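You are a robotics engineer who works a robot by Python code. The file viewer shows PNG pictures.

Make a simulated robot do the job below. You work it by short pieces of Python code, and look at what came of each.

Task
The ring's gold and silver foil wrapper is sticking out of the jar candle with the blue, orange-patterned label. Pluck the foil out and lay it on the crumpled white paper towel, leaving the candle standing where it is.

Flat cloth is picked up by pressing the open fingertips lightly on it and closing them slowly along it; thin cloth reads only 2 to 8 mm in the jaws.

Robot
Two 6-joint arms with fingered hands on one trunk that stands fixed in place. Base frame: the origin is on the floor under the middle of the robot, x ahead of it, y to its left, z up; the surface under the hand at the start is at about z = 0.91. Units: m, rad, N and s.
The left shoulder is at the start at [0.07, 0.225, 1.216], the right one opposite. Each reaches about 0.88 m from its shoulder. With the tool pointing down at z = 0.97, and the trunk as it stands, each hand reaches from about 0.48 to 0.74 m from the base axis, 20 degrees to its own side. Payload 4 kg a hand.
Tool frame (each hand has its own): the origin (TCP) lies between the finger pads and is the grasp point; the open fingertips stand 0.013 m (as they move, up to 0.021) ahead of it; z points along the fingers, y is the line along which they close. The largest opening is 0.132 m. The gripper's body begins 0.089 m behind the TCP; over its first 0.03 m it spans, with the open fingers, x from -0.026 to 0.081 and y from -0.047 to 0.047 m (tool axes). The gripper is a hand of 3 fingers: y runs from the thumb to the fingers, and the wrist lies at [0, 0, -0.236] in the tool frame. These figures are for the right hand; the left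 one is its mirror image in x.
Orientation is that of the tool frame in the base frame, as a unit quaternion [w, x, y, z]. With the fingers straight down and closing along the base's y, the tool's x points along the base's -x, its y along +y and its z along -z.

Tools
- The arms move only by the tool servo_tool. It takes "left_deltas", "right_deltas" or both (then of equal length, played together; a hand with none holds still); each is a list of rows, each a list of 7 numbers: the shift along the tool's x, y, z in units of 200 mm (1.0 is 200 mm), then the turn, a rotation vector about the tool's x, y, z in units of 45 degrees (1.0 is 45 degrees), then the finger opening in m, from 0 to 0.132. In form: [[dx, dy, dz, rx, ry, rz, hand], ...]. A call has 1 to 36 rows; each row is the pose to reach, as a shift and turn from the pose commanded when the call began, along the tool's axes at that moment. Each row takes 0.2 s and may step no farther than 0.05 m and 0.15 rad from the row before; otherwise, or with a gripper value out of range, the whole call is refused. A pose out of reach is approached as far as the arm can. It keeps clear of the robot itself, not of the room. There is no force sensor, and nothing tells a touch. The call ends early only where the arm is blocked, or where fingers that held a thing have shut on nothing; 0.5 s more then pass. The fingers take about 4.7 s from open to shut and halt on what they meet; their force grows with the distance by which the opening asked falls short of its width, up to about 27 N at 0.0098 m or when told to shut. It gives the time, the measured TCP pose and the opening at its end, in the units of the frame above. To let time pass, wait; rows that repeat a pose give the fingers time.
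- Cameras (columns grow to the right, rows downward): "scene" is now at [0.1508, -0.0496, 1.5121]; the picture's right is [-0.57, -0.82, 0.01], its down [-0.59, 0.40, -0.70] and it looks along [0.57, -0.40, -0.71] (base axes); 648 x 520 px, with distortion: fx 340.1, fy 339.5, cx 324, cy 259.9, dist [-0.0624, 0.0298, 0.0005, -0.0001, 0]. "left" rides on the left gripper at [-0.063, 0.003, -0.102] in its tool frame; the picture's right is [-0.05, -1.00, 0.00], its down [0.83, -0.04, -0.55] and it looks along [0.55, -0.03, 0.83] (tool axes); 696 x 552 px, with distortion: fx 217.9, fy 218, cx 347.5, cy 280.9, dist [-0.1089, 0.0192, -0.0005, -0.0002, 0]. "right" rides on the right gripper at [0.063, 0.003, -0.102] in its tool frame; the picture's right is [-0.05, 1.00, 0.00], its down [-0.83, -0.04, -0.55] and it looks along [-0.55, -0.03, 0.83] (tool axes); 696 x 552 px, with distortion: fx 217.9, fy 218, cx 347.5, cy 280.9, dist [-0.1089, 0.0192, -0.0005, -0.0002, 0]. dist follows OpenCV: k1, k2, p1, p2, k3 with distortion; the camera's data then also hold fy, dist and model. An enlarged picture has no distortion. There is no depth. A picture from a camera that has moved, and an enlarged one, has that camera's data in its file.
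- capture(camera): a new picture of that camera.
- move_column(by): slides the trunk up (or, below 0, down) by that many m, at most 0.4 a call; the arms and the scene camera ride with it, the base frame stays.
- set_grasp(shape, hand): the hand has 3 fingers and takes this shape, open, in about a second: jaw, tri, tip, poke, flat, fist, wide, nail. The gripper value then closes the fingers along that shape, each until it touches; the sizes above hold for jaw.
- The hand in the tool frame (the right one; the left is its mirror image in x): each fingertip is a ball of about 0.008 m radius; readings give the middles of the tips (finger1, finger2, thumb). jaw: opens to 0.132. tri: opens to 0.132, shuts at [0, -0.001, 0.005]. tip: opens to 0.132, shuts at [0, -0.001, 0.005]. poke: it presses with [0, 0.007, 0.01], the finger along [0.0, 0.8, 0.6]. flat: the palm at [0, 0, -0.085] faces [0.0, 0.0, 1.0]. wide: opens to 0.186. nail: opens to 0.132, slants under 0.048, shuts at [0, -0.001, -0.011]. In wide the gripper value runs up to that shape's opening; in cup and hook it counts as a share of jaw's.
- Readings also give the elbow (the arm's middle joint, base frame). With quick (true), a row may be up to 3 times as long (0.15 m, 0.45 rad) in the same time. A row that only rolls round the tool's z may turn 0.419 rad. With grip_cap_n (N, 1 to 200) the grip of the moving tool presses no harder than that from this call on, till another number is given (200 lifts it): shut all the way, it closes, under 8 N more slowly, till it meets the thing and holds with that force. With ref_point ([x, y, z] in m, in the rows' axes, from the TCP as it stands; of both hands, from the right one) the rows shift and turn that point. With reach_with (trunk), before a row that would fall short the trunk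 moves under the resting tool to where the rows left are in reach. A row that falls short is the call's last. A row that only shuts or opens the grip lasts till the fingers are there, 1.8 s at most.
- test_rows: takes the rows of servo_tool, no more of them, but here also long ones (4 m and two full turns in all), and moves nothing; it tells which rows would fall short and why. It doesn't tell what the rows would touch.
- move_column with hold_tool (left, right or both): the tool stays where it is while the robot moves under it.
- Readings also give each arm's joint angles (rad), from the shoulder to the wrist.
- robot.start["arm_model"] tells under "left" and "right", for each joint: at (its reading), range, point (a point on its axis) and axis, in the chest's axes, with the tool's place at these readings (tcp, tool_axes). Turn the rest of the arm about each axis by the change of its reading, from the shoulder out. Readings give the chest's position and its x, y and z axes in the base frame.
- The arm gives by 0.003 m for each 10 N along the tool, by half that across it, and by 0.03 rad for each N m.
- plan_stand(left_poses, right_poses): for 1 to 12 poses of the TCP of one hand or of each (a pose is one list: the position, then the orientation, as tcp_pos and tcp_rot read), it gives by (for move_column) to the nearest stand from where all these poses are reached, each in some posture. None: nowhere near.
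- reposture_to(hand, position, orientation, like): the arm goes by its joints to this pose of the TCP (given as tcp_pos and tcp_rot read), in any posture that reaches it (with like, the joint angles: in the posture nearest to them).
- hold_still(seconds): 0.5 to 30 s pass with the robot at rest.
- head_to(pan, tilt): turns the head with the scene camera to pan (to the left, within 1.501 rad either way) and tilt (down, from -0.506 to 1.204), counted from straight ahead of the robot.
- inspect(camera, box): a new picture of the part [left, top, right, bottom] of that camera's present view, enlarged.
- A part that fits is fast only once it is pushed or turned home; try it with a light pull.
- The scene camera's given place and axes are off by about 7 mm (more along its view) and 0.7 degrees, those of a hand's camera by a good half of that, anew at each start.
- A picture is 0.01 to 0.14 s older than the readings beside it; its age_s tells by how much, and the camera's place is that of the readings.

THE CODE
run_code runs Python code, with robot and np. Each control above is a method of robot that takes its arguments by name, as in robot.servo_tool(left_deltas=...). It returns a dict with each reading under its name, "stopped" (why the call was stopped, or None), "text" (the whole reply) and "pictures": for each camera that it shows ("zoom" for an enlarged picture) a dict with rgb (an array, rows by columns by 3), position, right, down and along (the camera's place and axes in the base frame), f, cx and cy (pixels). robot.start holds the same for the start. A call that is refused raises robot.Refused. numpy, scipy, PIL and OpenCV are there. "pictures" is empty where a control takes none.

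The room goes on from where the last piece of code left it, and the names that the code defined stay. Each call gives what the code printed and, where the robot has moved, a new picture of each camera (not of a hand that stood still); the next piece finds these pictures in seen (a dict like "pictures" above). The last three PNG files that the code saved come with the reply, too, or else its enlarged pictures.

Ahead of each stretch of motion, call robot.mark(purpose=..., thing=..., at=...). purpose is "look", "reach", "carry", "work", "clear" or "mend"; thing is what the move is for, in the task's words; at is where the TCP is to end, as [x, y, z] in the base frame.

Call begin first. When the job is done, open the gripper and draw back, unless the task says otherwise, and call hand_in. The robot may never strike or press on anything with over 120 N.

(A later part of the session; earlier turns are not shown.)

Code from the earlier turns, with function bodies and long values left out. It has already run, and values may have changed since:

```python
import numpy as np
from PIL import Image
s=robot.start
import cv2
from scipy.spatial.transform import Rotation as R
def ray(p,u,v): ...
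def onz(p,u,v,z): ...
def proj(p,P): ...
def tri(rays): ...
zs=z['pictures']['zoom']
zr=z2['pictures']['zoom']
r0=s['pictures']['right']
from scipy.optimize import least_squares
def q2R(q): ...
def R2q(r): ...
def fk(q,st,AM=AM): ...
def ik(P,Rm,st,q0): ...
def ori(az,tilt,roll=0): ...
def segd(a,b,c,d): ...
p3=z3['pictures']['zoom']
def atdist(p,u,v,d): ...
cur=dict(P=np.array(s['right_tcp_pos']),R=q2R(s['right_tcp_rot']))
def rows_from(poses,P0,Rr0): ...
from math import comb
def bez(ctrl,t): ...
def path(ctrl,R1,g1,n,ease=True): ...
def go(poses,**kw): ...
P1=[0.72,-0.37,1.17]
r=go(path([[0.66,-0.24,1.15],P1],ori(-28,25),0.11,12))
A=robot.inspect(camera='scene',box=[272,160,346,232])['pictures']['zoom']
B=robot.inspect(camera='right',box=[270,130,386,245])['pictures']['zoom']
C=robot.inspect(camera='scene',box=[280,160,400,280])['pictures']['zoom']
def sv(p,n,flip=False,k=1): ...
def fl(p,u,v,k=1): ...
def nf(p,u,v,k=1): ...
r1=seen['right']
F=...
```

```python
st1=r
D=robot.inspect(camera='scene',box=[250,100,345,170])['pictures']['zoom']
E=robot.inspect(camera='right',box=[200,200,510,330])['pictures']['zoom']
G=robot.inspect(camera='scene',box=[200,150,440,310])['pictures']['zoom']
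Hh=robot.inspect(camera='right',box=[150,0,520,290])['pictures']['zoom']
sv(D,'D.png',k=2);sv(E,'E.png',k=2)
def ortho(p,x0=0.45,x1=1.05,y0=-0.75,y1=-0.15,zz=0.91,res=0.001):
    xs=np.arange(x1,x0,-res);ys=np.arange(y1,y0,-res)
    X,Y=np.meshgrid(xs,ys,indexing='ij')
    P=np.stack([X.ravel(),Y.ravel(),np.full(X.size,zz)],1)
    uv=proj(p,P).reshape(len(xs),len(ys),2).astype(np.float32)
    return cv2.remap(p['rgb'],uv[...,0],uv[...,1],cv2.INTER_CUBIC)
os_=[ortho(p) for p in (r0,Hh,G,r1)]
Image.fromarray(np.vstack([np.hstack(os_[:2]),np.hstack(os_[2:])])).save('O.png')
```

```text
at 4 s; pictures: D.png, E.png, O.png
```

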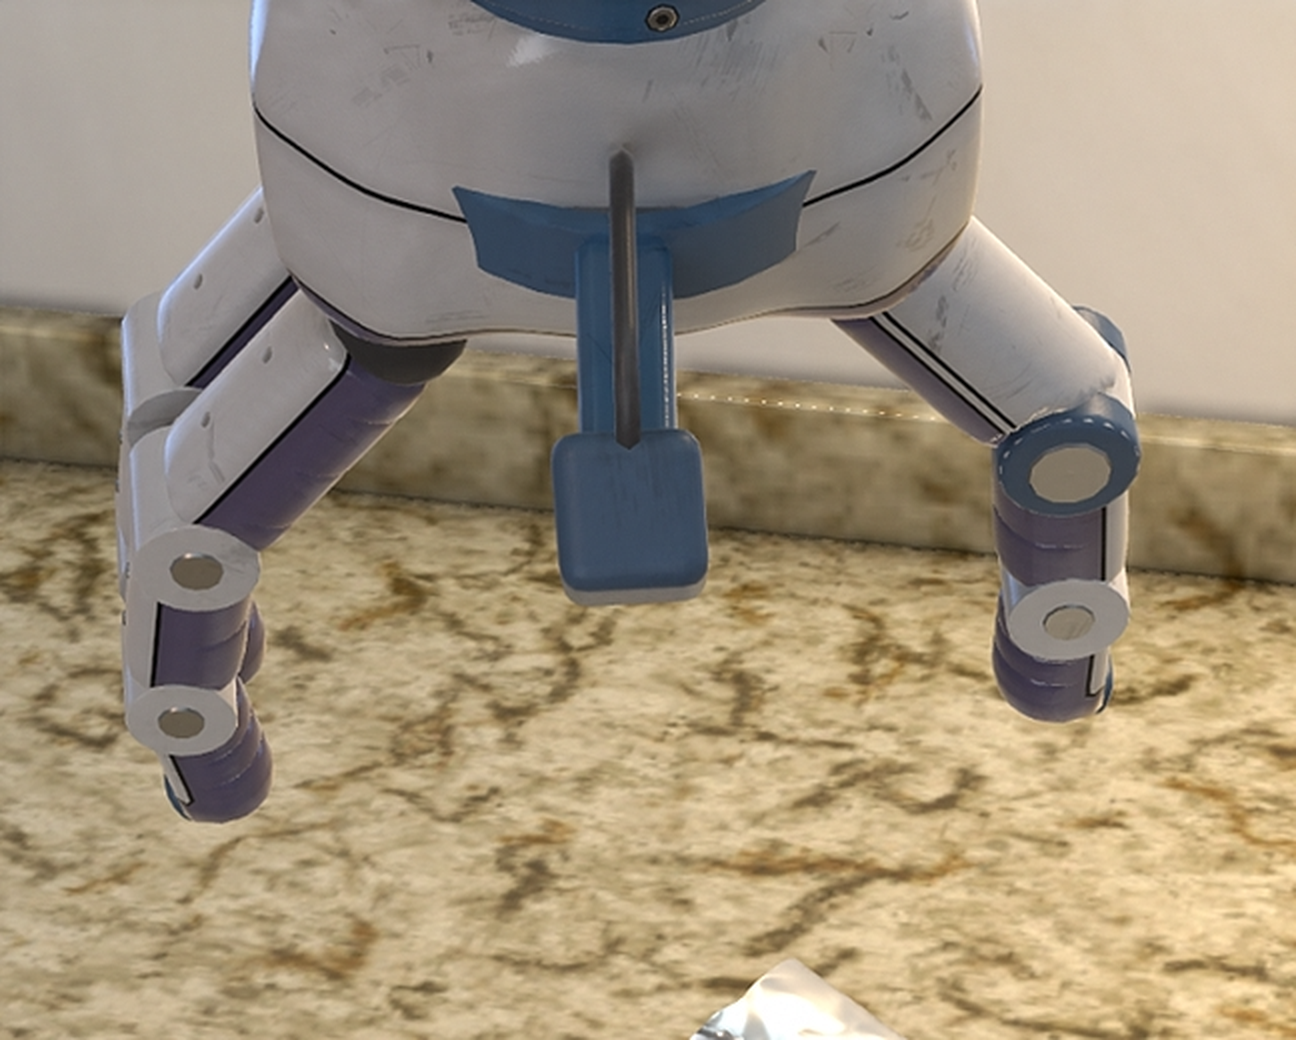

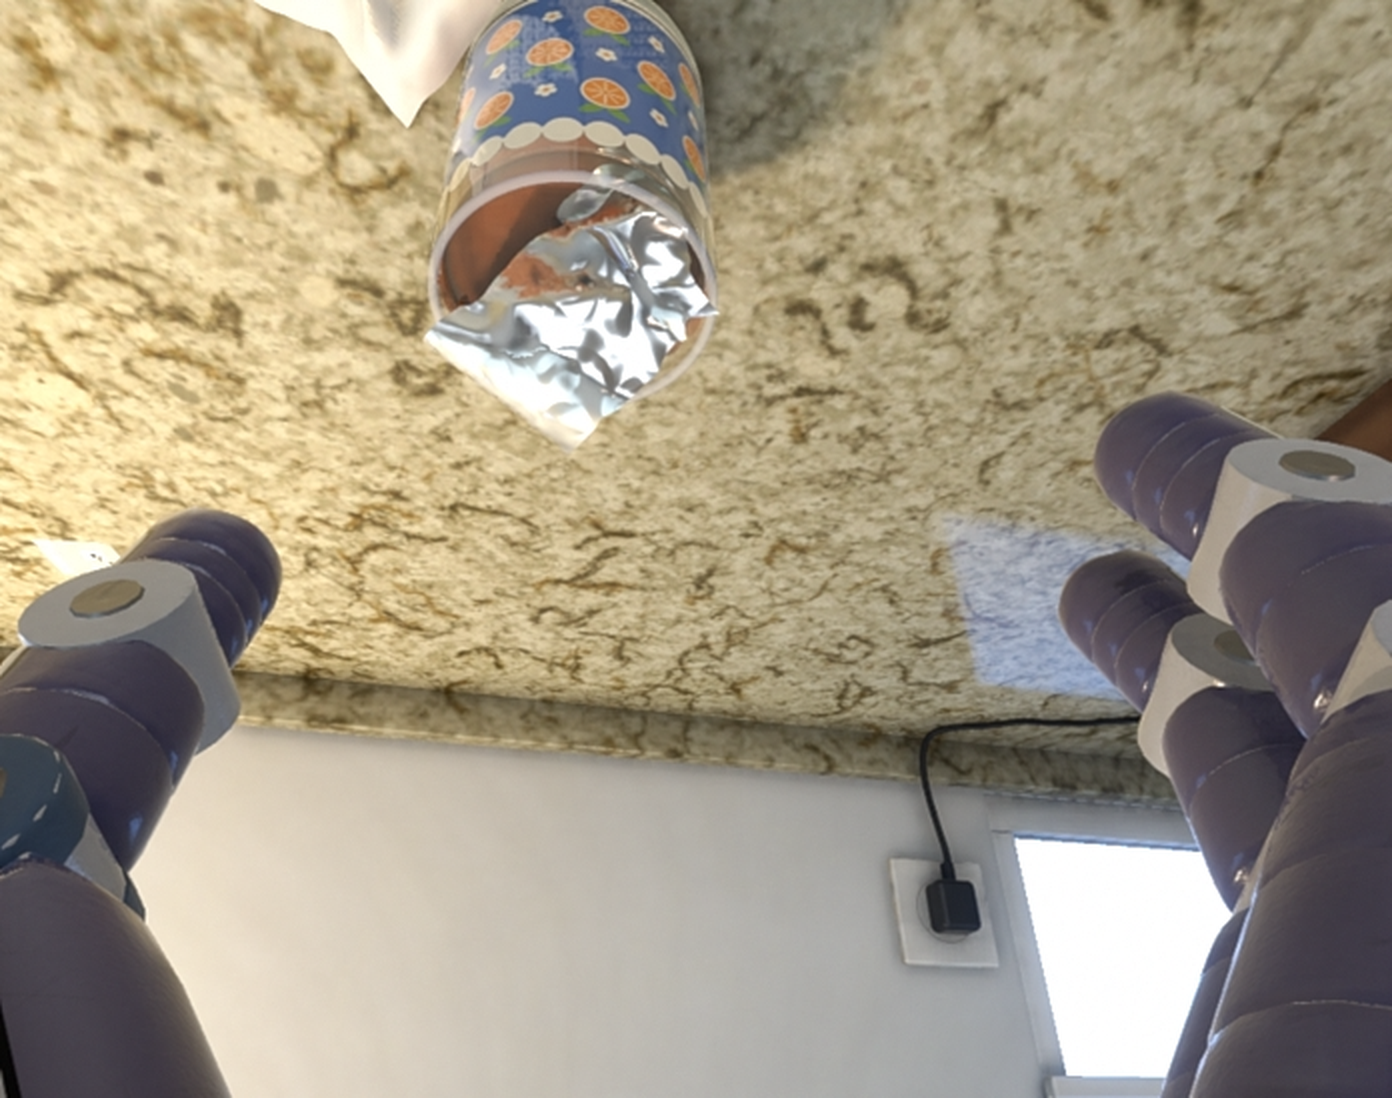

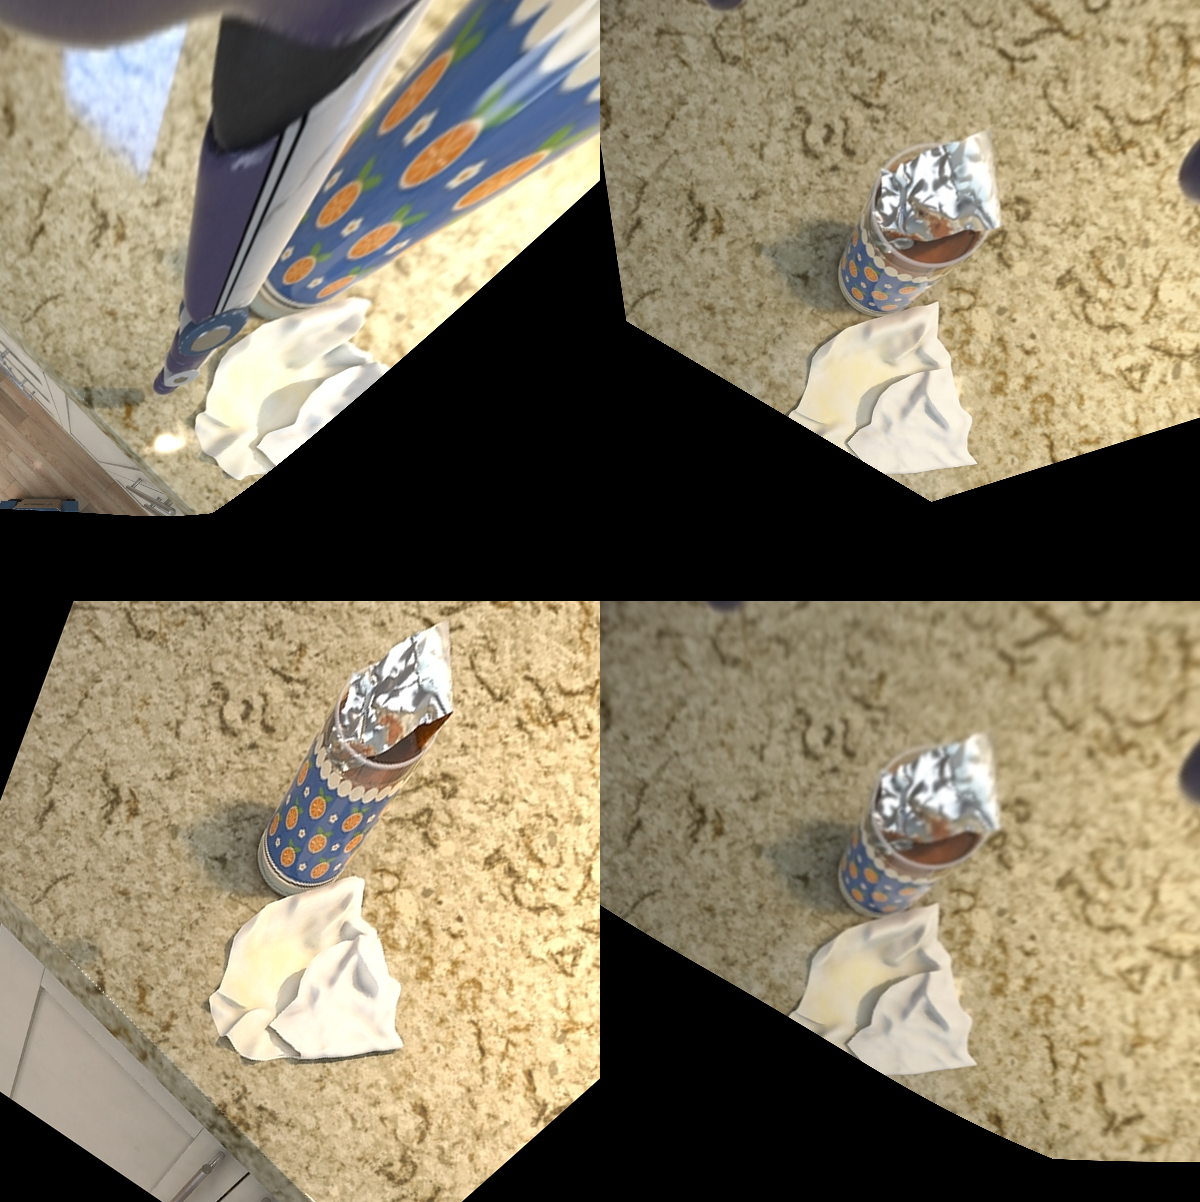

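```python
def gray(a):
    g=cv2.cvtColor(a,cv2.COLOR_RGB2GRAY).astype(np.float32)
    g=cv2.GaussianBlur(g,(0,0),1.2); return g-cv2.GaussianBlur(g,(0,0),8)
def o2w(c,rw): return np.array([1.05-rw*0.001,-0.15-c*0.001,0.91])
def match(pa,pb,ok,thr=0.6,h=20,S=35):
    oa,ob=ortho(pa),ortho(pb);ga,gb=gray(oa),gray(ob);out=[]
    for rw in range(h+S,600-h-S,30):
        for c in range(h+S,600-h-S,30):
            if not ok(c,rw): continue
            if oa[rw-h-8:rw+h+8,c-h-8:c+h+8].sum(2).min()==0: continue
            m=cv2.matchTemplate(gb[rw-h-S:rw+h+S+1,c-h-S:c+h+S+1],ga[rw-h:rw+h+1,c-h:c+h+1],cv2.TM_CCOEFF_NORMED)
            _,mx,_,l=cv2.minMaxLoc(m)
            if mx<thr or min(l)==0 or max(l)==2*S: continue
            x,y=l
            dx=0.5*(m[y,x-1]-m[y,x+1])/(m[y,x-1]-2*mx+m[y,x+1]);dy=0.5*(m[y-1,x]-m[y+1,x])/(m[y-1,x]-2*mx+m[y+1,x])
            out.append([(pa,*proj(pa,o2w(c,rw))[0]),(pb,*proj(pb,o2w(c+x+dx-S,rw+y+dy-S))[0])])
    return out
M1=match(Hh,G,lambda c,rw: not(170<c<430) )
M2=match(Hh,r0,lambda c,rw: c<190,thr=0.5)
print(len(M1),len(M2))
def tipsw(st): return np.array(st['right_tcp_pos'])+q2R(st['right_tcp_rot']).apply(st['right_fingertips'])
t1=tipsw(st1);t0=tipsw(s)
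print(proj(D,t1)*2,proj(E,t1)*2,proj(zs,t0))
KN=[(nf(D,220,770,2),t1[0]),(nf(D,1052,664,2),t1[2]),(nf(E,1163,458,2),t1[0]),(nf(E,1120,608,2),t1[1]),(nf(E,210,575,2),t1[2]),(nf(zs,210,370),t0[2])]
def key(p): return tuple(np.round(p['position'],3))
def isscene(p): return p['position'][2]>1.45
def adj(p,x,views):
    Cm=np.stack([p['right'],p['down'],p['along']],1)
    if isscene(p): d=x[0:6]
    else:
        i=views.index(key(p)); d=x[6:12]+x[13+6*i:19+6*i]
    C2=Cm@R.from_rotvec(d[3:]).as_matrix()
    return dict(p,position=p['position']+Cm@d[:3],right=C2[:,0],down=C2[:,1],along=C2[:,2])
def camray(ob):
    p=ob[0];o,r=ray(*ob);Cm=np.stack([p['right'],p['down'],p['along']],1);return np.linalg.solve(Cm,r)
def BA(F,PL,KN):
    obs=[o for v in F.values() for o in v]+[o for v in PL for o in v]+[k[0] for k in KN]
    reps={key(o[0]):o[0] for o in obs}
    views=[k for k,p in reps.items() if not isscene(p)]
    pre=lambda v:[(key(o[0]),camray(o)) for o in v]
    Fp=[pre(v) for v in F.values()];Pp=[pre(v) for v in PL];Kp=[(pre([k[0]])[0],k[1]) for k in KN]
    def f(x):
        cs={}
        for k,p in reps.items():
            a=adj(p,x,views);cs[k]=(a['position'],np.stack([a['right'],a['down'],a['along']],1))
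        rr=lambda v:[(cs[k][0],cs[k][1]@c) for k,c in v]
        res=[x[0:3]/[0.005,0.005,0.009],x[3:6]/0.009,x[6:9]/0.003,x[9:12]/0.005,[x[12]/0.006]]
        for i in range(len(views)): res+= [x[13+6*i:16+6*i]/0.0007,x[16+6*i:19+6*i]/0.003]
        for v in Fp:
            rs=rr(v);P,_=tri(rs)
            for o,r in rs: res.append(np.cross(P-o,r)/0.0006)
        for v in Pp:
            rs=rr(v);Q=[o+r*(0.91+x[12]-o[2])/r[2] for o,r in rs]
            res.append((Q[0]-Q[1])[:2]/0.0012)
        for v,P in Kp:
            o,r=rr([v])[0];res.append(np.cross(P-o,r)/0.0012)
        return np.concatenate(res)
    sol=least_squares(f,np.zeros(13+6*len(views)),x_scale=0.003,loss='soft_l1',f_scale=2)
    print('x',sol.x.round(4),'rms',np.sqrt(np.mean(sol.fun**2)))
    print('known',sol.fun[-3*len(KN):].round(1))
    return sol.x,views
X,V=BA(F,M1+M2,KN)
def ar(o): return ray(adj(o[0],X,V),o[1],o[2])
PT={}
for k,v in F.items():
    P,e=tri([ar(o) for o in v]);PT[k]=P;print(k,P.round(4),np.round(e,4))
```

```text
85 44
[[ 183.52661775  863.27063637]
 [ 175.86858432  730.84711983]
 [1008.19446181  759.6807717 ]] [[1167.05371464  469.05685667]
 [1120.67338386  627.11772466]
 [ 206.51195959  591.88240467]] [[-40.81283873 528.16210177]
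 [-61.54373711 496.68248968]
 [201.67366509 393.15318089]]
x [-0.0077  0.0044  0.0068 -0.0101  0.0024 -0.0027 -0.0004  0.0028 -0.0008
 -0.0005  0.0022 -0.0081  0.0014 -0.0003 -0.0001 -0.0001  0.0011  0.0002
 -0.0008  0.0002  0.0002  0.0001 -0.0013  0.0006 -0.0015] rms 0.32229635094982506
known [ 0.   0.4 -0.3 -0.1 -0.1  0.  -0.3 -0.2 -0.4  0.1  0.6  0.2 -0.7 -0.3
 -0.1  0.3 -0.1  0.3]
o1 [ 0.7451 -0.4009  0.9806] [0.0003 0.0001 0.0002]
o0 [ 0.7752 -0.3888  0.9801] [0.0002 0.0003 0.0004]
o2 [ 0.7334 -0.4308  0.9801] [0. 0. 0.]
f1 [ 0.7365 -0.415   0.9794] [0.0004 0.0002 0.0006]
f0 [ 0.7592 -0.3918  0.98  ] [0.0002 0.0002 0.    ]
m1 [ 0.7365 -0.4146  0.9603] [0.0002 0.0001 0.0002]
m0 [ 0.7595 -0.3923  0.9599] [0.0003 0.0001 0.0002]
b0 [ 0.7457 -0.4011  0.9402] [0.0001 0.0001 0.0002]
b1 [ 0.7335 -0.4306  0.9402] [0.0002 0.0002 0.0001]
corner [ 0.7851 -0.39    1.0355] [0.0007 0.001  0.0015]
bump [ 0.7879 -0.402   1.0374] [0.0002 0.0001 0.0003]
ridgeL [ 0.7896 -0.4409  1.0596] [0.0002 0.0002]
ridgeR [ 0.7477 -0.4606  1.0417] [0.0001 0.0001]
farlow [ 0.7636 -0.4655  1.004 ] [0.0005 0.0005]
nearlow [ 0.7502 -0.4076  1.0025] [0.0009 0.0009]
notch [ 0.7582 -0.4222  1.008 ] [0.0002 0.0002]
edgeL [ 0.7844 -0.4171  1.0552] [0.0001 0.0001]
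tw1 [ 0.5886 -0.5275  0.9159] [0.0006 0.0006]
at 4 s; pictures: none, as the robot has not moved
```

```python
eR=[((864,263),(1003,277)),((812,318),(925,347)),((775,335),(890,355)),((720,430),(815,445)),((690,462),(765,492)),((655,483),(712,515)),((660,505),(720,548)),((606,545),(640,640))]
eL=[((632,96),(699,38)),((578,140),(632,110)),((532,173),(570,151)),((497,210),(515,203)),((480,255),(490,252)),((452,281),(460,275)),((443,312),(447,321)),((396,321),(384,331))]
eE=[((442,400),(443,420)),((455,467),(458,500)),((530,380),(558,412)),((700,238),(795,243)),((615,380),(700,395)),((722,405),(815,435))]
rd=PT['ridgeL']-PT['ridgeR'];rd/=np.linalg.norm(rd)
ey=np.cross([0,0,1],rd);ey/=np.linalg.norm(ey);ez=np.cross(rd,ey);mid=(PT['ridgeL']+PT['ridgeR'])/2
Mf=np.stack([rd,ey,ez]);print(Mf.round(3),mid)
for n,e in (('R',eR),('L',eL),('E',eE)):
    for a,b in e:
        P,er=tri([ar(nf(A,*a,2)),ar(fl(B,*b,2))]);print(n,P.round(4),(Mf@(P-mid)*1000).round(0),round(er[0],4))
print('far',(Mf@(PT['farlow']-mid)*1000).round(0))
rim=[fl(B,*uv,2) for uv in [(400,400),(440,490),(540,580),(700,617),(850,585),(950,500),(982,400),(425,265),(500,188)]]+[nf(A,*uv,2) for uv in [(403,380),(450,450),(640,494),(800,452),(864,365)]]+[fl(p3,*uv) for uv in [(280,218),(450,250),(650,268)]]
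def fr(x): 
    o_=[]
    for ob in rim:
        o,r=ar(ob);th=np.linspace(0,2*np.pi,1440);Q=np.stack([x[0]+x[3]*np.cos(th),x[1]+x[3]*np.sin(th),x[2]+0*th],1)
        o_.append(np.linalg.norm(np.cross(Q-o,r),axis=1).min())
    return o_
so=least_squares(fr,[0.773,-0.43,1.016,0.04],x_scale=0.001,diff_step=1e-4);RIM=so.x;print(RIM,np.round(so.fun,4))
B2=robot.inspect(camera='right',box=[288,172,368,242])['pictures']['zoom']
A2=robot.inspect(camera='scene',box=[287,164,331,200])['pictures']['zoom']
sv(B2,'B2.png',True,2);sv(A2,'A2.png',False,2);sv(p3,'p3.png',True,2)
```

```text
[[ 0.843  0.398  0.362]
 [-0.426  0.905  0.   ]
 [-0.327 -0.154  0.932]] [ 0.76865688 -0.45073097  1.05067035]
R [ 0.7477 -0.4606  1.0417] [-25.   0.  -0.] 0.0001
R [ 0.7492 -0.4504  1.0333] [-22.   9. -10.] 0.0006
R [ 0.7526 -0.4462  1.0302] [-19.  11. -15.] 0.0006
R [ 0.7581 -0.4391  1.0104] [-19.  15. -36.] 0.0012
R [ 0.7578 -0.4315  1.0064] [-18.  22. -41.] 0.0004
R [ 0.7606 -0.4255  1.0025] [-14.  26. -46.] 0.0001
R [ 0.7572 -0.4243  1.0003] [-17.  29. -47.] 0.0
R [ 0.7502 -0.4076  1.0025] [-16.  47. -45.] 0.0009
L [ 0.7896 -0.4409  1.0596] [25.  0. -0.] 0.0002
L [ 0.7827 -0.4255  1.0596] [25. 17. -0.] 0.0001
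L [ 0.7844 -0.4171  1.0552] [28. 24. -6.] 0.0001
L [ 0.7829 -0.4084  1.0517] [ 29.  32. -10.] 0.0004
L [ 0.784  -0.4052  1.0435] [ 28.  35. -19.] 0.0005
L [ 0.7877 -0.402   1.0374] [ 31.  36. -26.] 0.0001
L [ 0.784  -0.3979  1.0347] [ 28.  41. -28.] 0.0
L [ 0.7875 -0.3904  1.0337] [ 34.  46. -31.] 0.0001
E [ 0.7816 -0.3954  1.0192] [ 22.  45. -42.] 0.0
E [ 0.777  -0.3947  1.0082] [ 14.  47. -51.] 0.0
E [ 0.7709 -0.4069  1.025 ] [ 10.  39. -31.] 0.0
E [ 0.7623 -0.4371  1.0474] [-1. 15. -3.] 0.0004
E [ 0.7659 -0.4236  1.0222] [ -2.  26. -30.] 0.0022
E [ 0.7548 -0.4366  1.0181] [-18.  19. -28.] 0.0006
far [-27. -11. -40.]
[ 0.77514787 -0.43047257  1.01821645  0.04048504] [0.     0.0001 0.0002 0.0003 0.0003 0.0001 0.0001 0.0002 0.0002 0.
 0.0007 0.     0.     0.0003 0.0002 0.0002 0.0002]
at 4 s; pictures: B2.png, A2.png, p3.png
```

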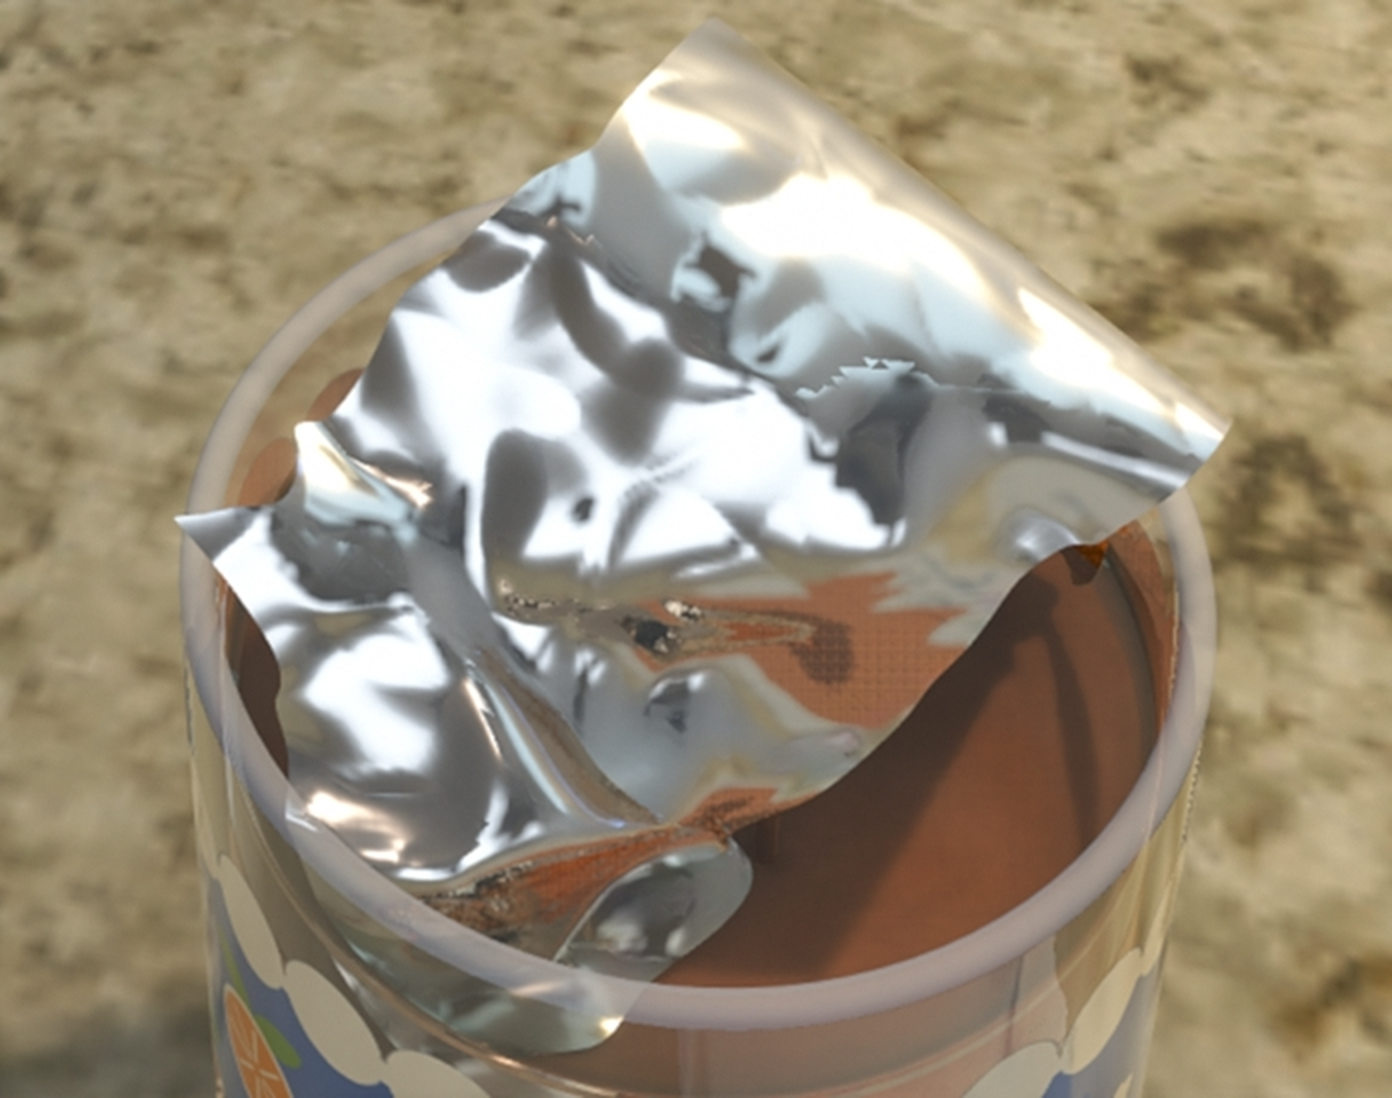

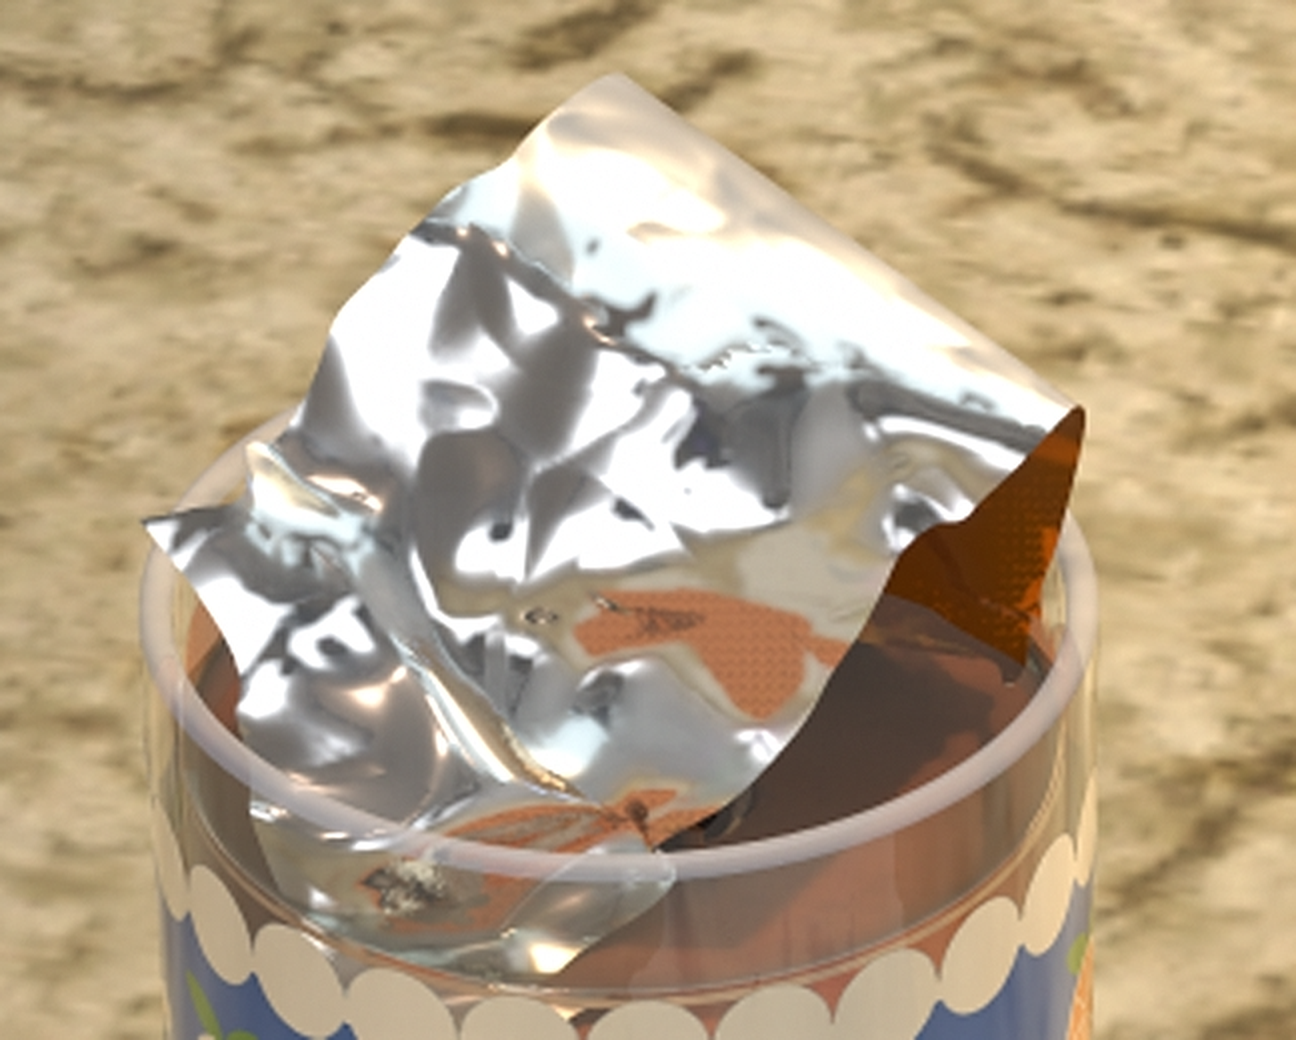

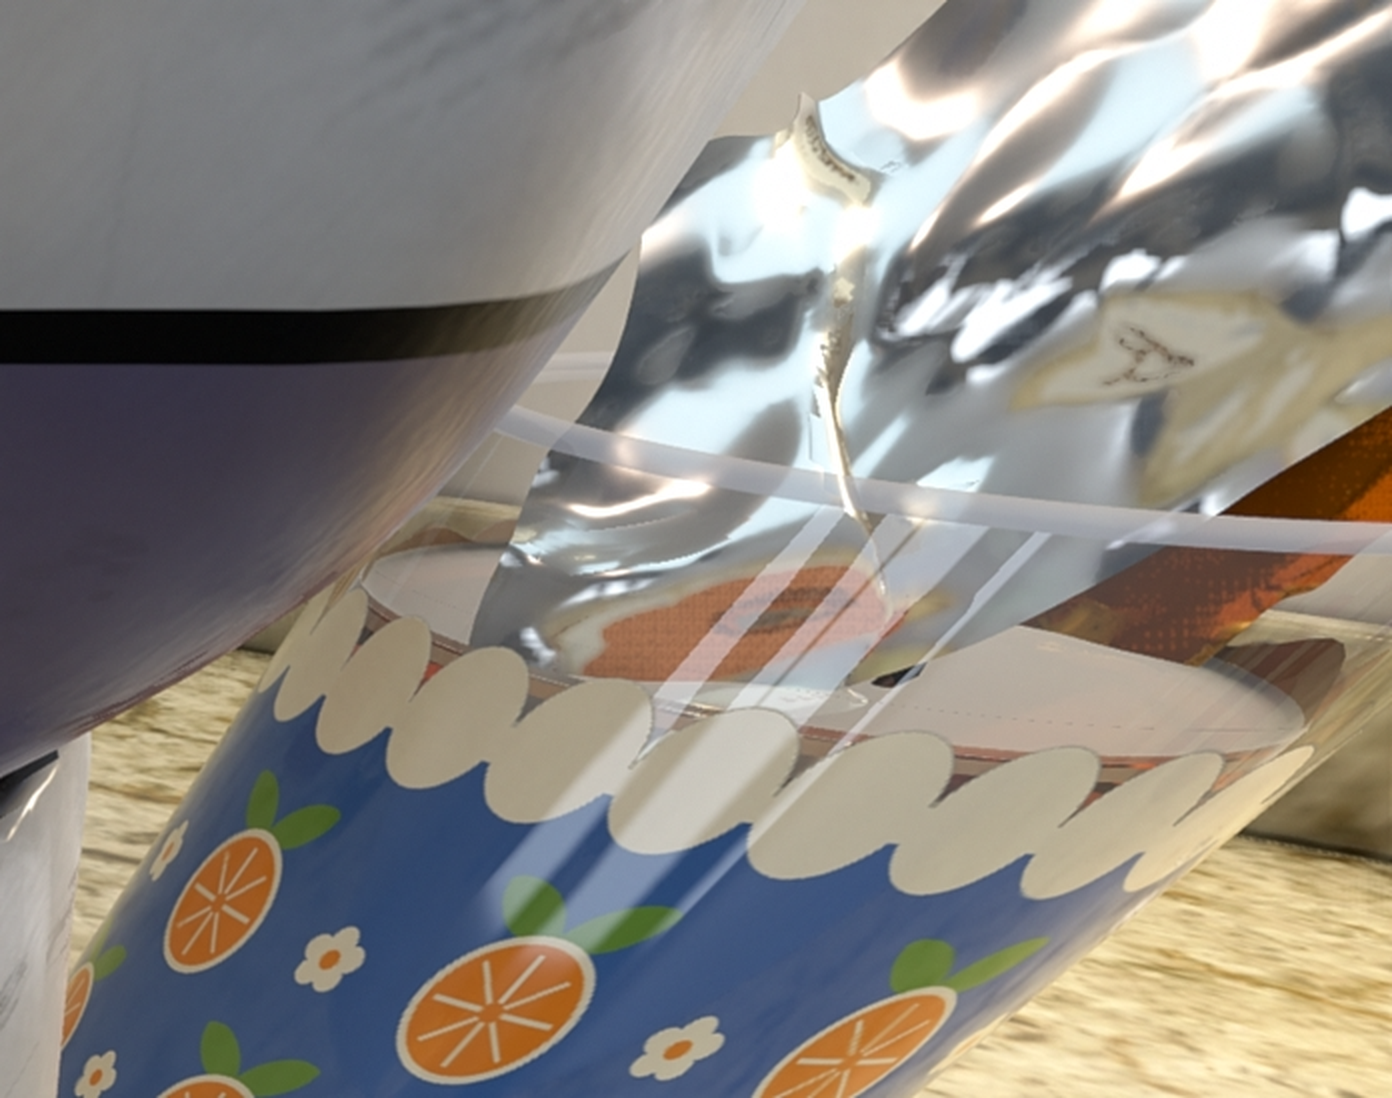

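```python
Pg=np.array([0.772,-0.432,1.043])
for az in (15,22,30,36):
    for tilt in (22,28,34,40,46):
        Rm=ori(az,tilt)
        t=robot.test_rows(right_deltas=rows_from([(Pg+[0,0,0.06],Rm,0.07),(Pg,Rm,0.07)],cur['P'],cur['R']))['text']
        print(az,tilt,t.split('\n')[0][:130])
```

```text
15 22 right hand would fall short: row 1, 2 (row 1: the arm is stretched; short by 0.02 m and 0.14 rad; no clear posture reaches the las
15 28 every row is in reach
15 34 every row is in reach
15 40 every row is in reach
15 46 every row is in reach
22 22 right hand would fall short: row 1, 2 (row 1: the arm is stretched; short by 0.024 m and 0.192 rad; no clear posture reaches the l
22 28 right hand would fall short: row 1, 2 (row 1: the arm is stretched; short by 0.008 m and 0.052 rad; no clear posture reaches the l
22 34 every row is in reach
22 40 every row is in reach
22 46 every row is in reach
30 22 right hand would fall short: row 1, 2 (row 1: the arm is stretched; short by 0.029 m and 0.262 rad; no clear posture reaches the l
30 28 right hand would fall short: row 1, 2 (row 1: the arm is stretched; short by 0.017 m and 0.14 rad; no clear posture reaches the la
30 34 right hand would fall short: row 1, 2 (row 1: the arm is stretched; short by 0.005 m and 0.052 rad; no clear posture reaches the l
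30 40 every row is in reach
30 46 every row is in reach
36 22 right hand would fall short: row 1, 2 (row 1: the arm is stretched; short by 0.032 m and 0.332 rad; no clear posture reaches the l
36 28 right hand would fall short: row 1, 2 (row 1: the arm is stretched; short by 0.022 m and 0.227 rad; no clear posture reaches the l
36 34 right hand would fall short: row 1, 2 (row 1: the arm is stretched; short by 0.013 m and 0.122 rad; no clear posture reaches the l
36 40 right hand would fall short: row 1, 2 (row 1: the arm is stretched; short by 0.005 m and 0.052 rad; no clear posture reaches the l
36 46 every row is in reach
at 4 s; pictures: scene
```

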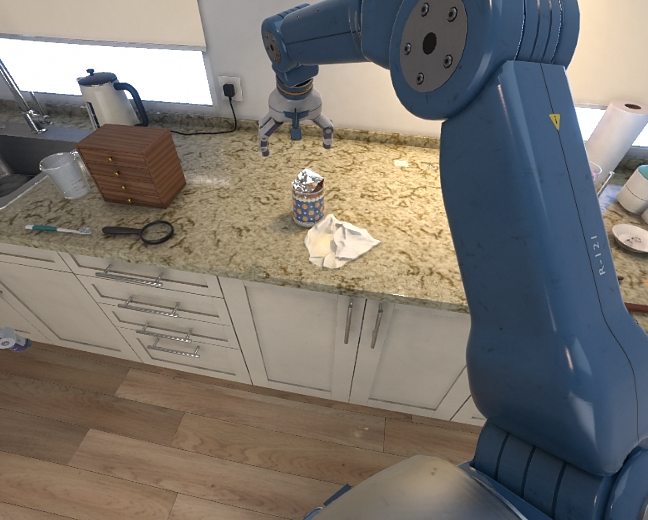

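```python
Rg=ori(30,37)*R.from_euler('x',3,degrees=True)
print((Mf@Rg.as_matrix()).round(2))
Cg=mid+Mf.T@np.array([0.010,0.011,-0.015])
Pg=Cg-Rg.apply([0,0,0.005])
Pp=Pg-Rg.apply([0,0,0.04])+[0,0,0.015]
print(Pg,Pp)
poses=path([Pp+[-0.02,-0.005,0.05],Pp],Rg,0.062,11)
t=robot.test_rows(right_deltas=rows_from(poses+[(Pg,Rg,0.062),(Pg+[-0.003,0,0.07],Rg,0.062)],cur['P'],cur['R']))['text'];print(t)
if t.startswith('every row'):
    robot.mark(purpose='reach',thing='foil wrapper',at=Pp.tolist())
    st2=go(poses)
    B3=robot.inspect(camera='right',box=[240,140,460,330])['pictures']['zoom']
    A3=robot.inspect(camera='scene',box=[272,135,356,215])['pictures']['zoom']
    sv(B3,'B3.png',True,2);sv(A3,'A3.png',False,2)
```

```text
[[-0.96 -0.06  0.27]
 [-0.07  1.   -0.  ]
 [-0.27 -0.02 -0.96]]
[ 0.7745724  -0.43576806  1.04428972] [ 0.75270676 -0.4459749   1.09119136]
every row is in reach
right fingertips at the last pose, as now bent (base frame): [[0.735, -0.383, 1.101], [0.751, -0.374, 1.115], [0.802, -0.491, 1.115]]
{'stopped': None, 'time': 6.2, 'right_tcp_pos': [0.7506, -0.445, 1.0919], 'right_tcp_rot': [0.313, -0.24, 0.917, 0.061], 'right_opening': 0.0591, 'right_shape': 'jaw', 'right_fingertips': [[0.0122, 0.0364, 0.0049], [-0.0127, 0.037, 0.0058], [-0.0002, -0.0387, 0.0043]], 'right_joint angles': [2.218, 0.543, 0.0, 0.888, 0.278, -0.866, -2.738], 'right_elbow': [0.3092, -0.3905, 1.3608], "right joints allow a turn about the tool's z of": [5.585, -0.175], 'chest position': [0.0223, -0.0012, 1.2161]}
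at 6 s; pictures: scene, right, B3.png, A3.png
```

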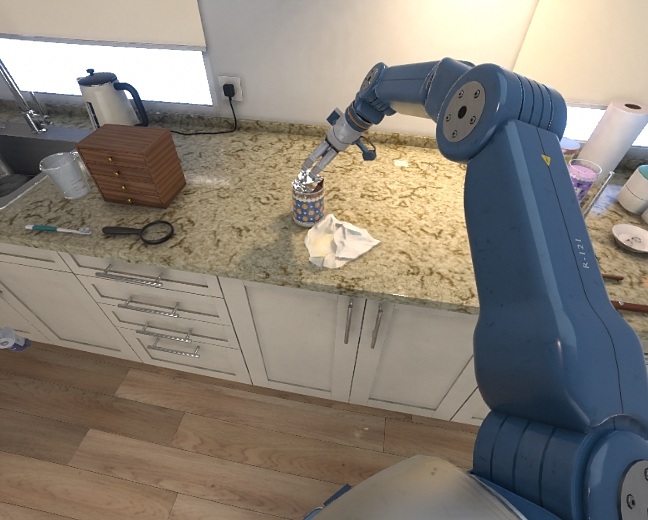

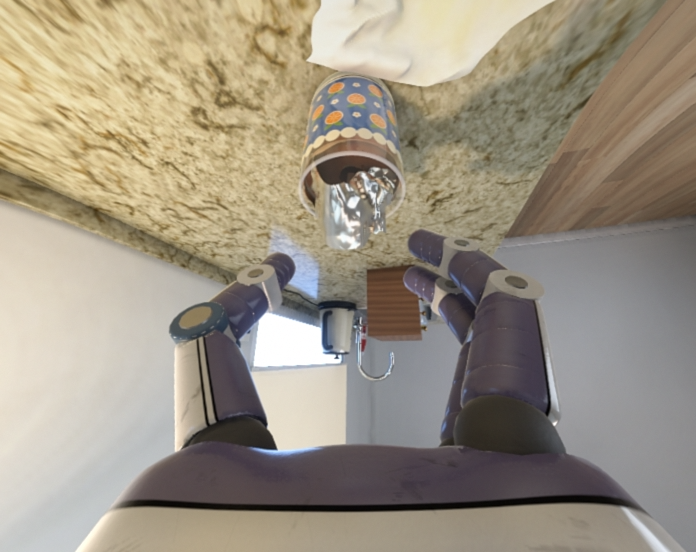

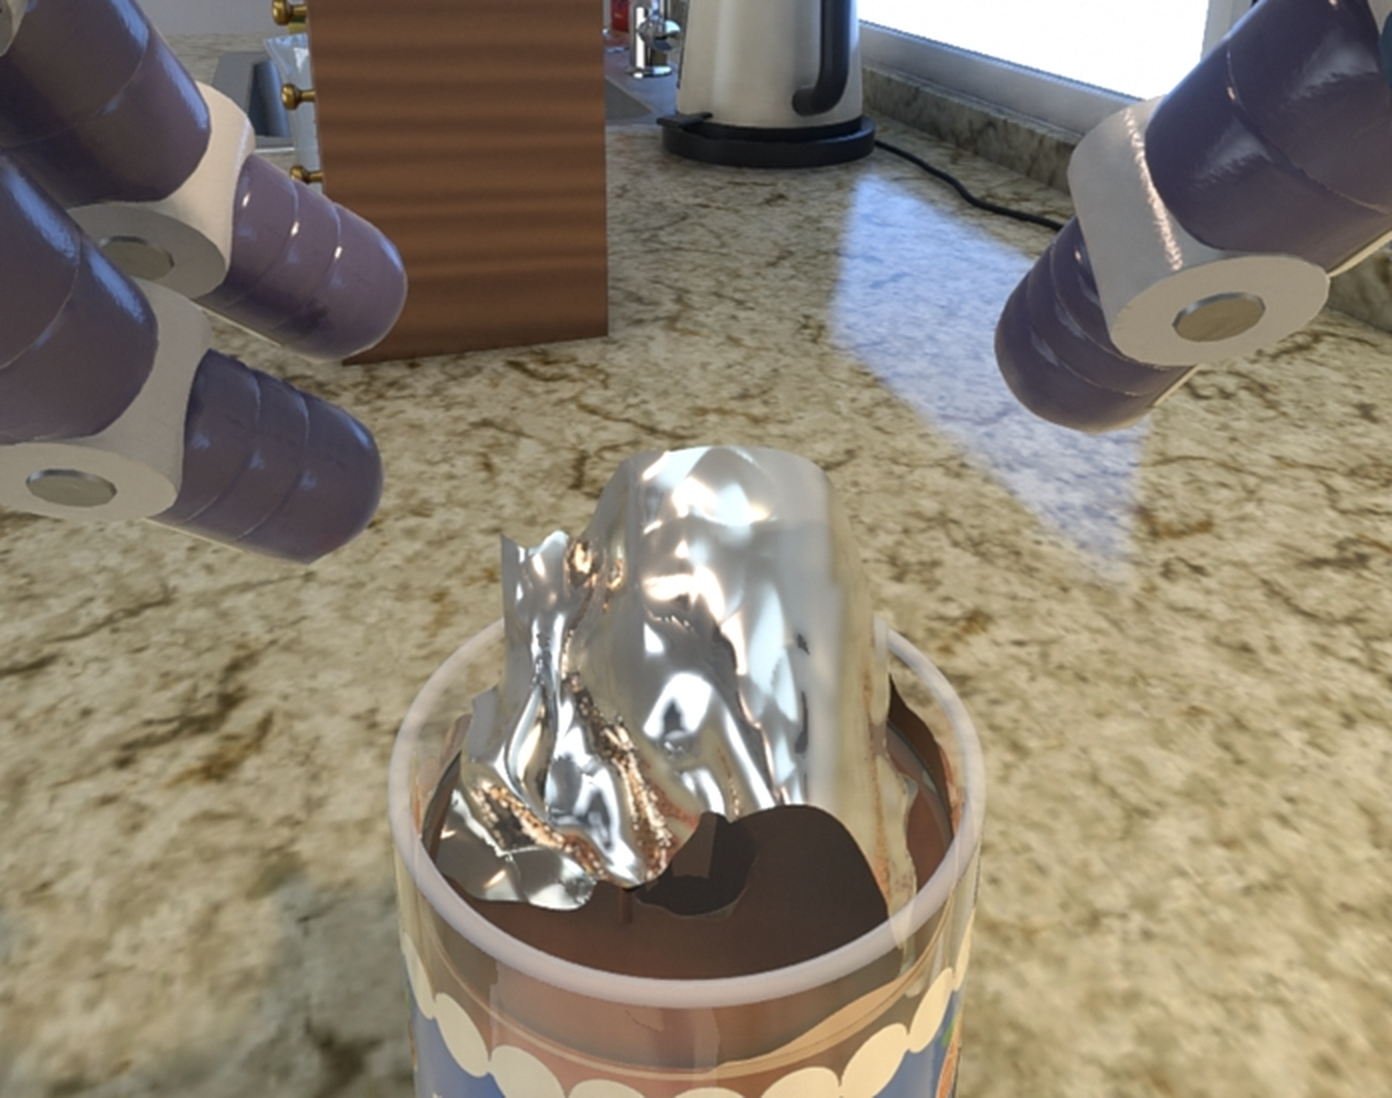

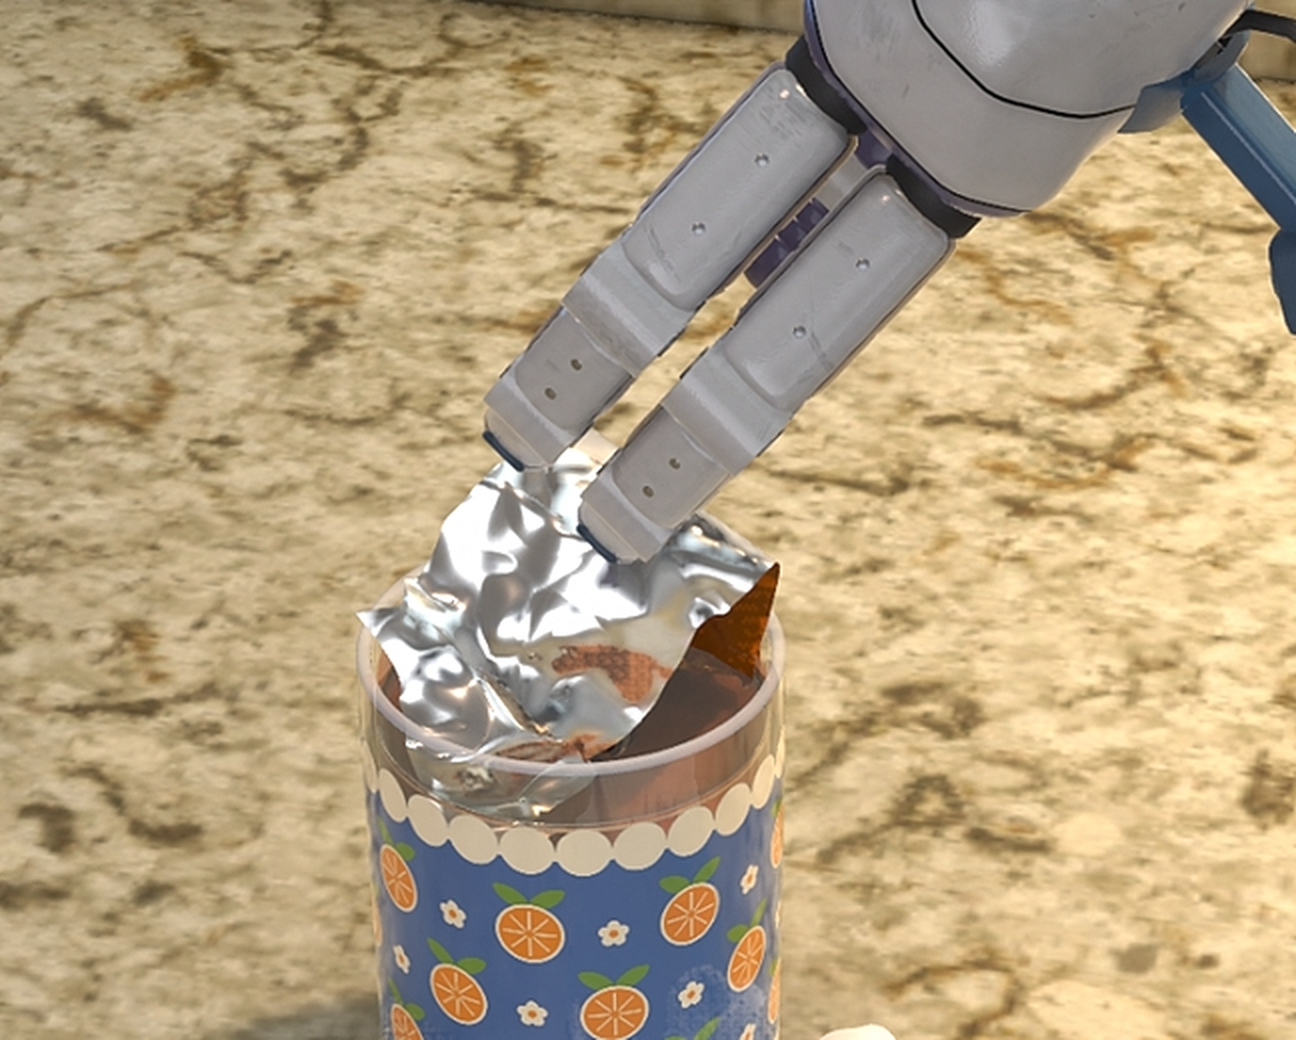

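```python
def adjm(p):
    if isscene(p): return adj(p,X,V)
    return adj(p,np.r_[X[:13],np.zeros(6)],[key(p)])
B3a=adjm(B3)
im=cv2.resize(B3['rgb'],None,fx=2,fy=2,interpolation=cv2.INTER_CUBIC)
def dot(P,c,rad=4,th=-1):
    u=proj(B3a,P)[0]*2+0.5;cv2.circle(im,(int(u[0]),int(u[1])),int(rad),c,th)
for a in np.linspace(0,2*np.pi,40): dot([RIM[0]+RIM[3]*np.cos(a),RIM[1]+RIM[3]*np.sin(a),RIM[2]],(0,255,0))
for e in (eR,eL,eE):
    for a,b in e: dot(tri([ar(nf(A,*a,2)),ar(fl(B,*b,2))])[0],(255,0,0))
dot(PT['farlow'],(255,0,0))
for t in st2['right_fingertips']:
    Q=Pg+Rg.apply(t);print(Q.round(4),np.hypot(*(Q[:2]-RIM[:2])).round(4));dot(Q,(0,0,255),0.008*2*B3['f']/((Q-B3a['position'])@B3a['along']),2)
Image.fromarray(im[::-1,::-1]).save('ov.png')
print('pose err',np.array(st2['right_tcp_pos'])-cur['P'],(q2R(st2['right_tcp_rot'])*Rg.inv()).as_rotvec())
print(robot.capture(camera='right')['text'])
```

```text
[ 0.7516 -0.4073  1.0315] 0.033
[ 0.7691 -0.3966  1.0458] 0.0344
[ 0.7953 -0.4687  1.0426] 0.0432
pose err [-0.00210676  0.0009749   0.00070864] [0.00381141 0.00018528 0.00707066]
taken
at 6 s; pictures: ov.png
```

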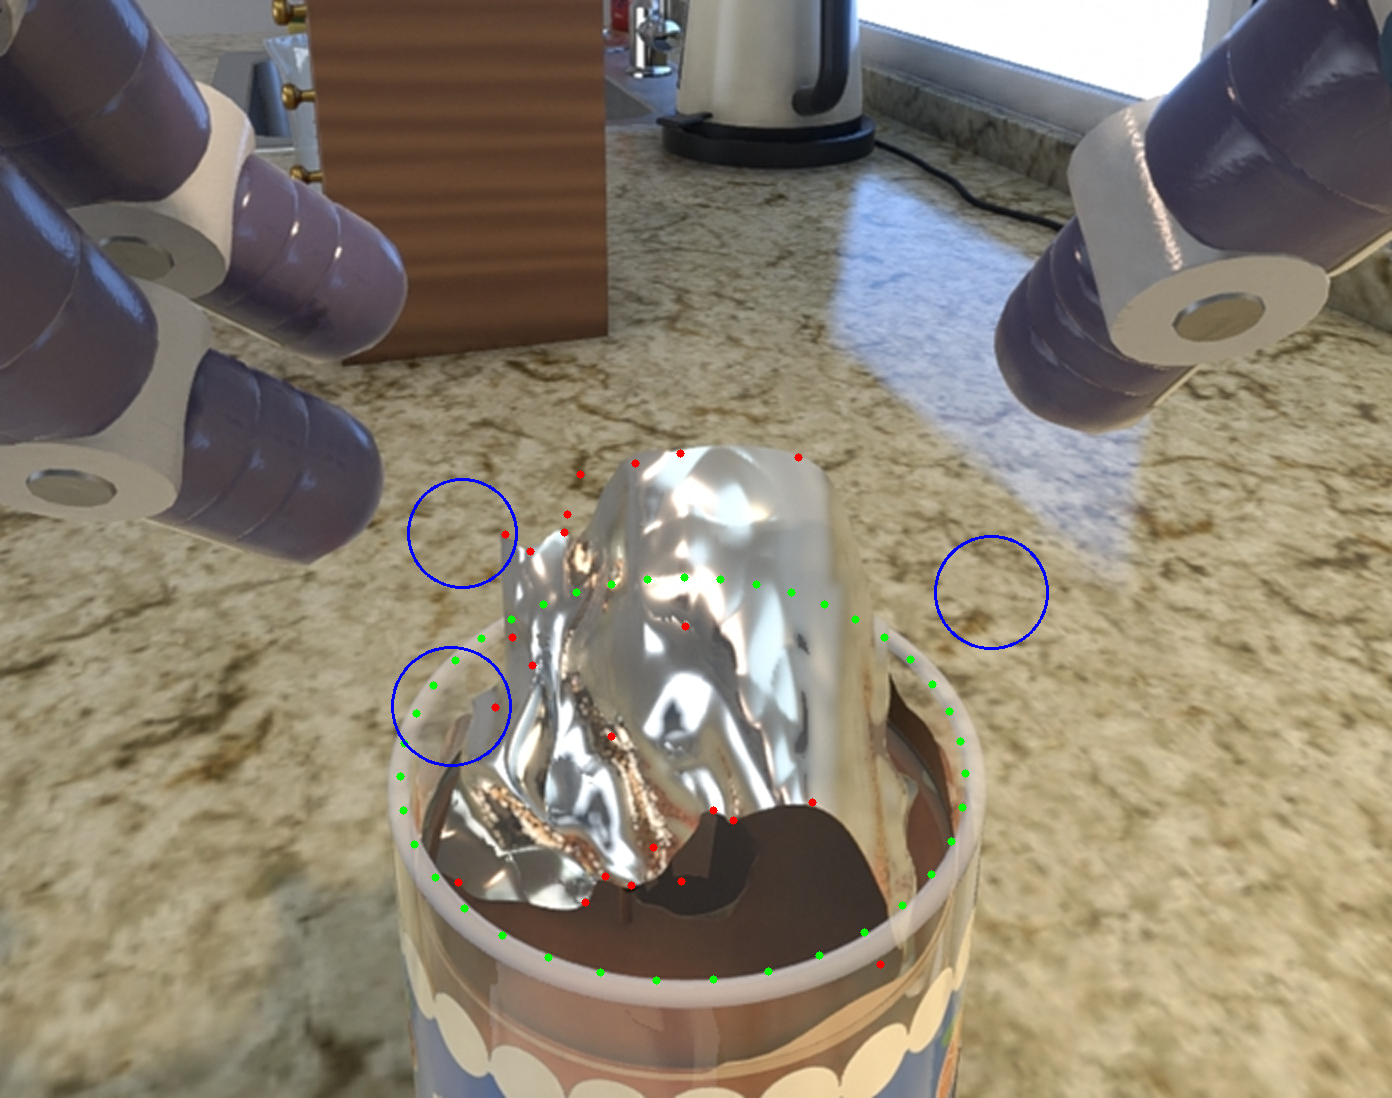

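```python
Pg2=Pg+Mf.T@np.array([0.0,-0.0015,0.0])
robot.mark(purpose='reach',thing='foil wrapper',at=Pg2.tolist())
poses=path([Pg2],Rg,0.062,6)+[(Pg2,Rg,0.0)]
st3=go(poses,grip_cap_n=4)
B4=robot.inspect(camera='right',box=[240,140,460,330])['pictures']['zoom']
A4=robot.inspect(camera='scene',box=[272,145,356,228])['pictures']['zoom']
sv(B4,'B4.png',True,2);sv(A4,'A4.png',False,2)
```

```text
{'stopped': None, 'time': 10.8, 'right_tcp_pos': [0.7742, -0.4366, 1.0453], 'right_tcp_rot': [0.31, -0.238, 0.919, 0.06], 'right_opening': 0.0001, 'right_shape': 'jaw', 'right_fingertips': [[0.0121, 0.0051, 0.0063], [-0.0117, 0.0047, 0.0068], [-0.0003, -0.0061, 0.0065]], 'right_joint angles': [2.046, 0.494, 0.0, 0.757, 0.394, -0.857, -2.775], 'right_elbow': [0.3381, -0.3807, 1.3161], "right joints allow a turn about the tool's z of": [5.76, -0.175], 'chest position': [0.0225, -0.0012, 1.2161]}
at 11 s; pictures: scene, right, B4.png, A4.png
```

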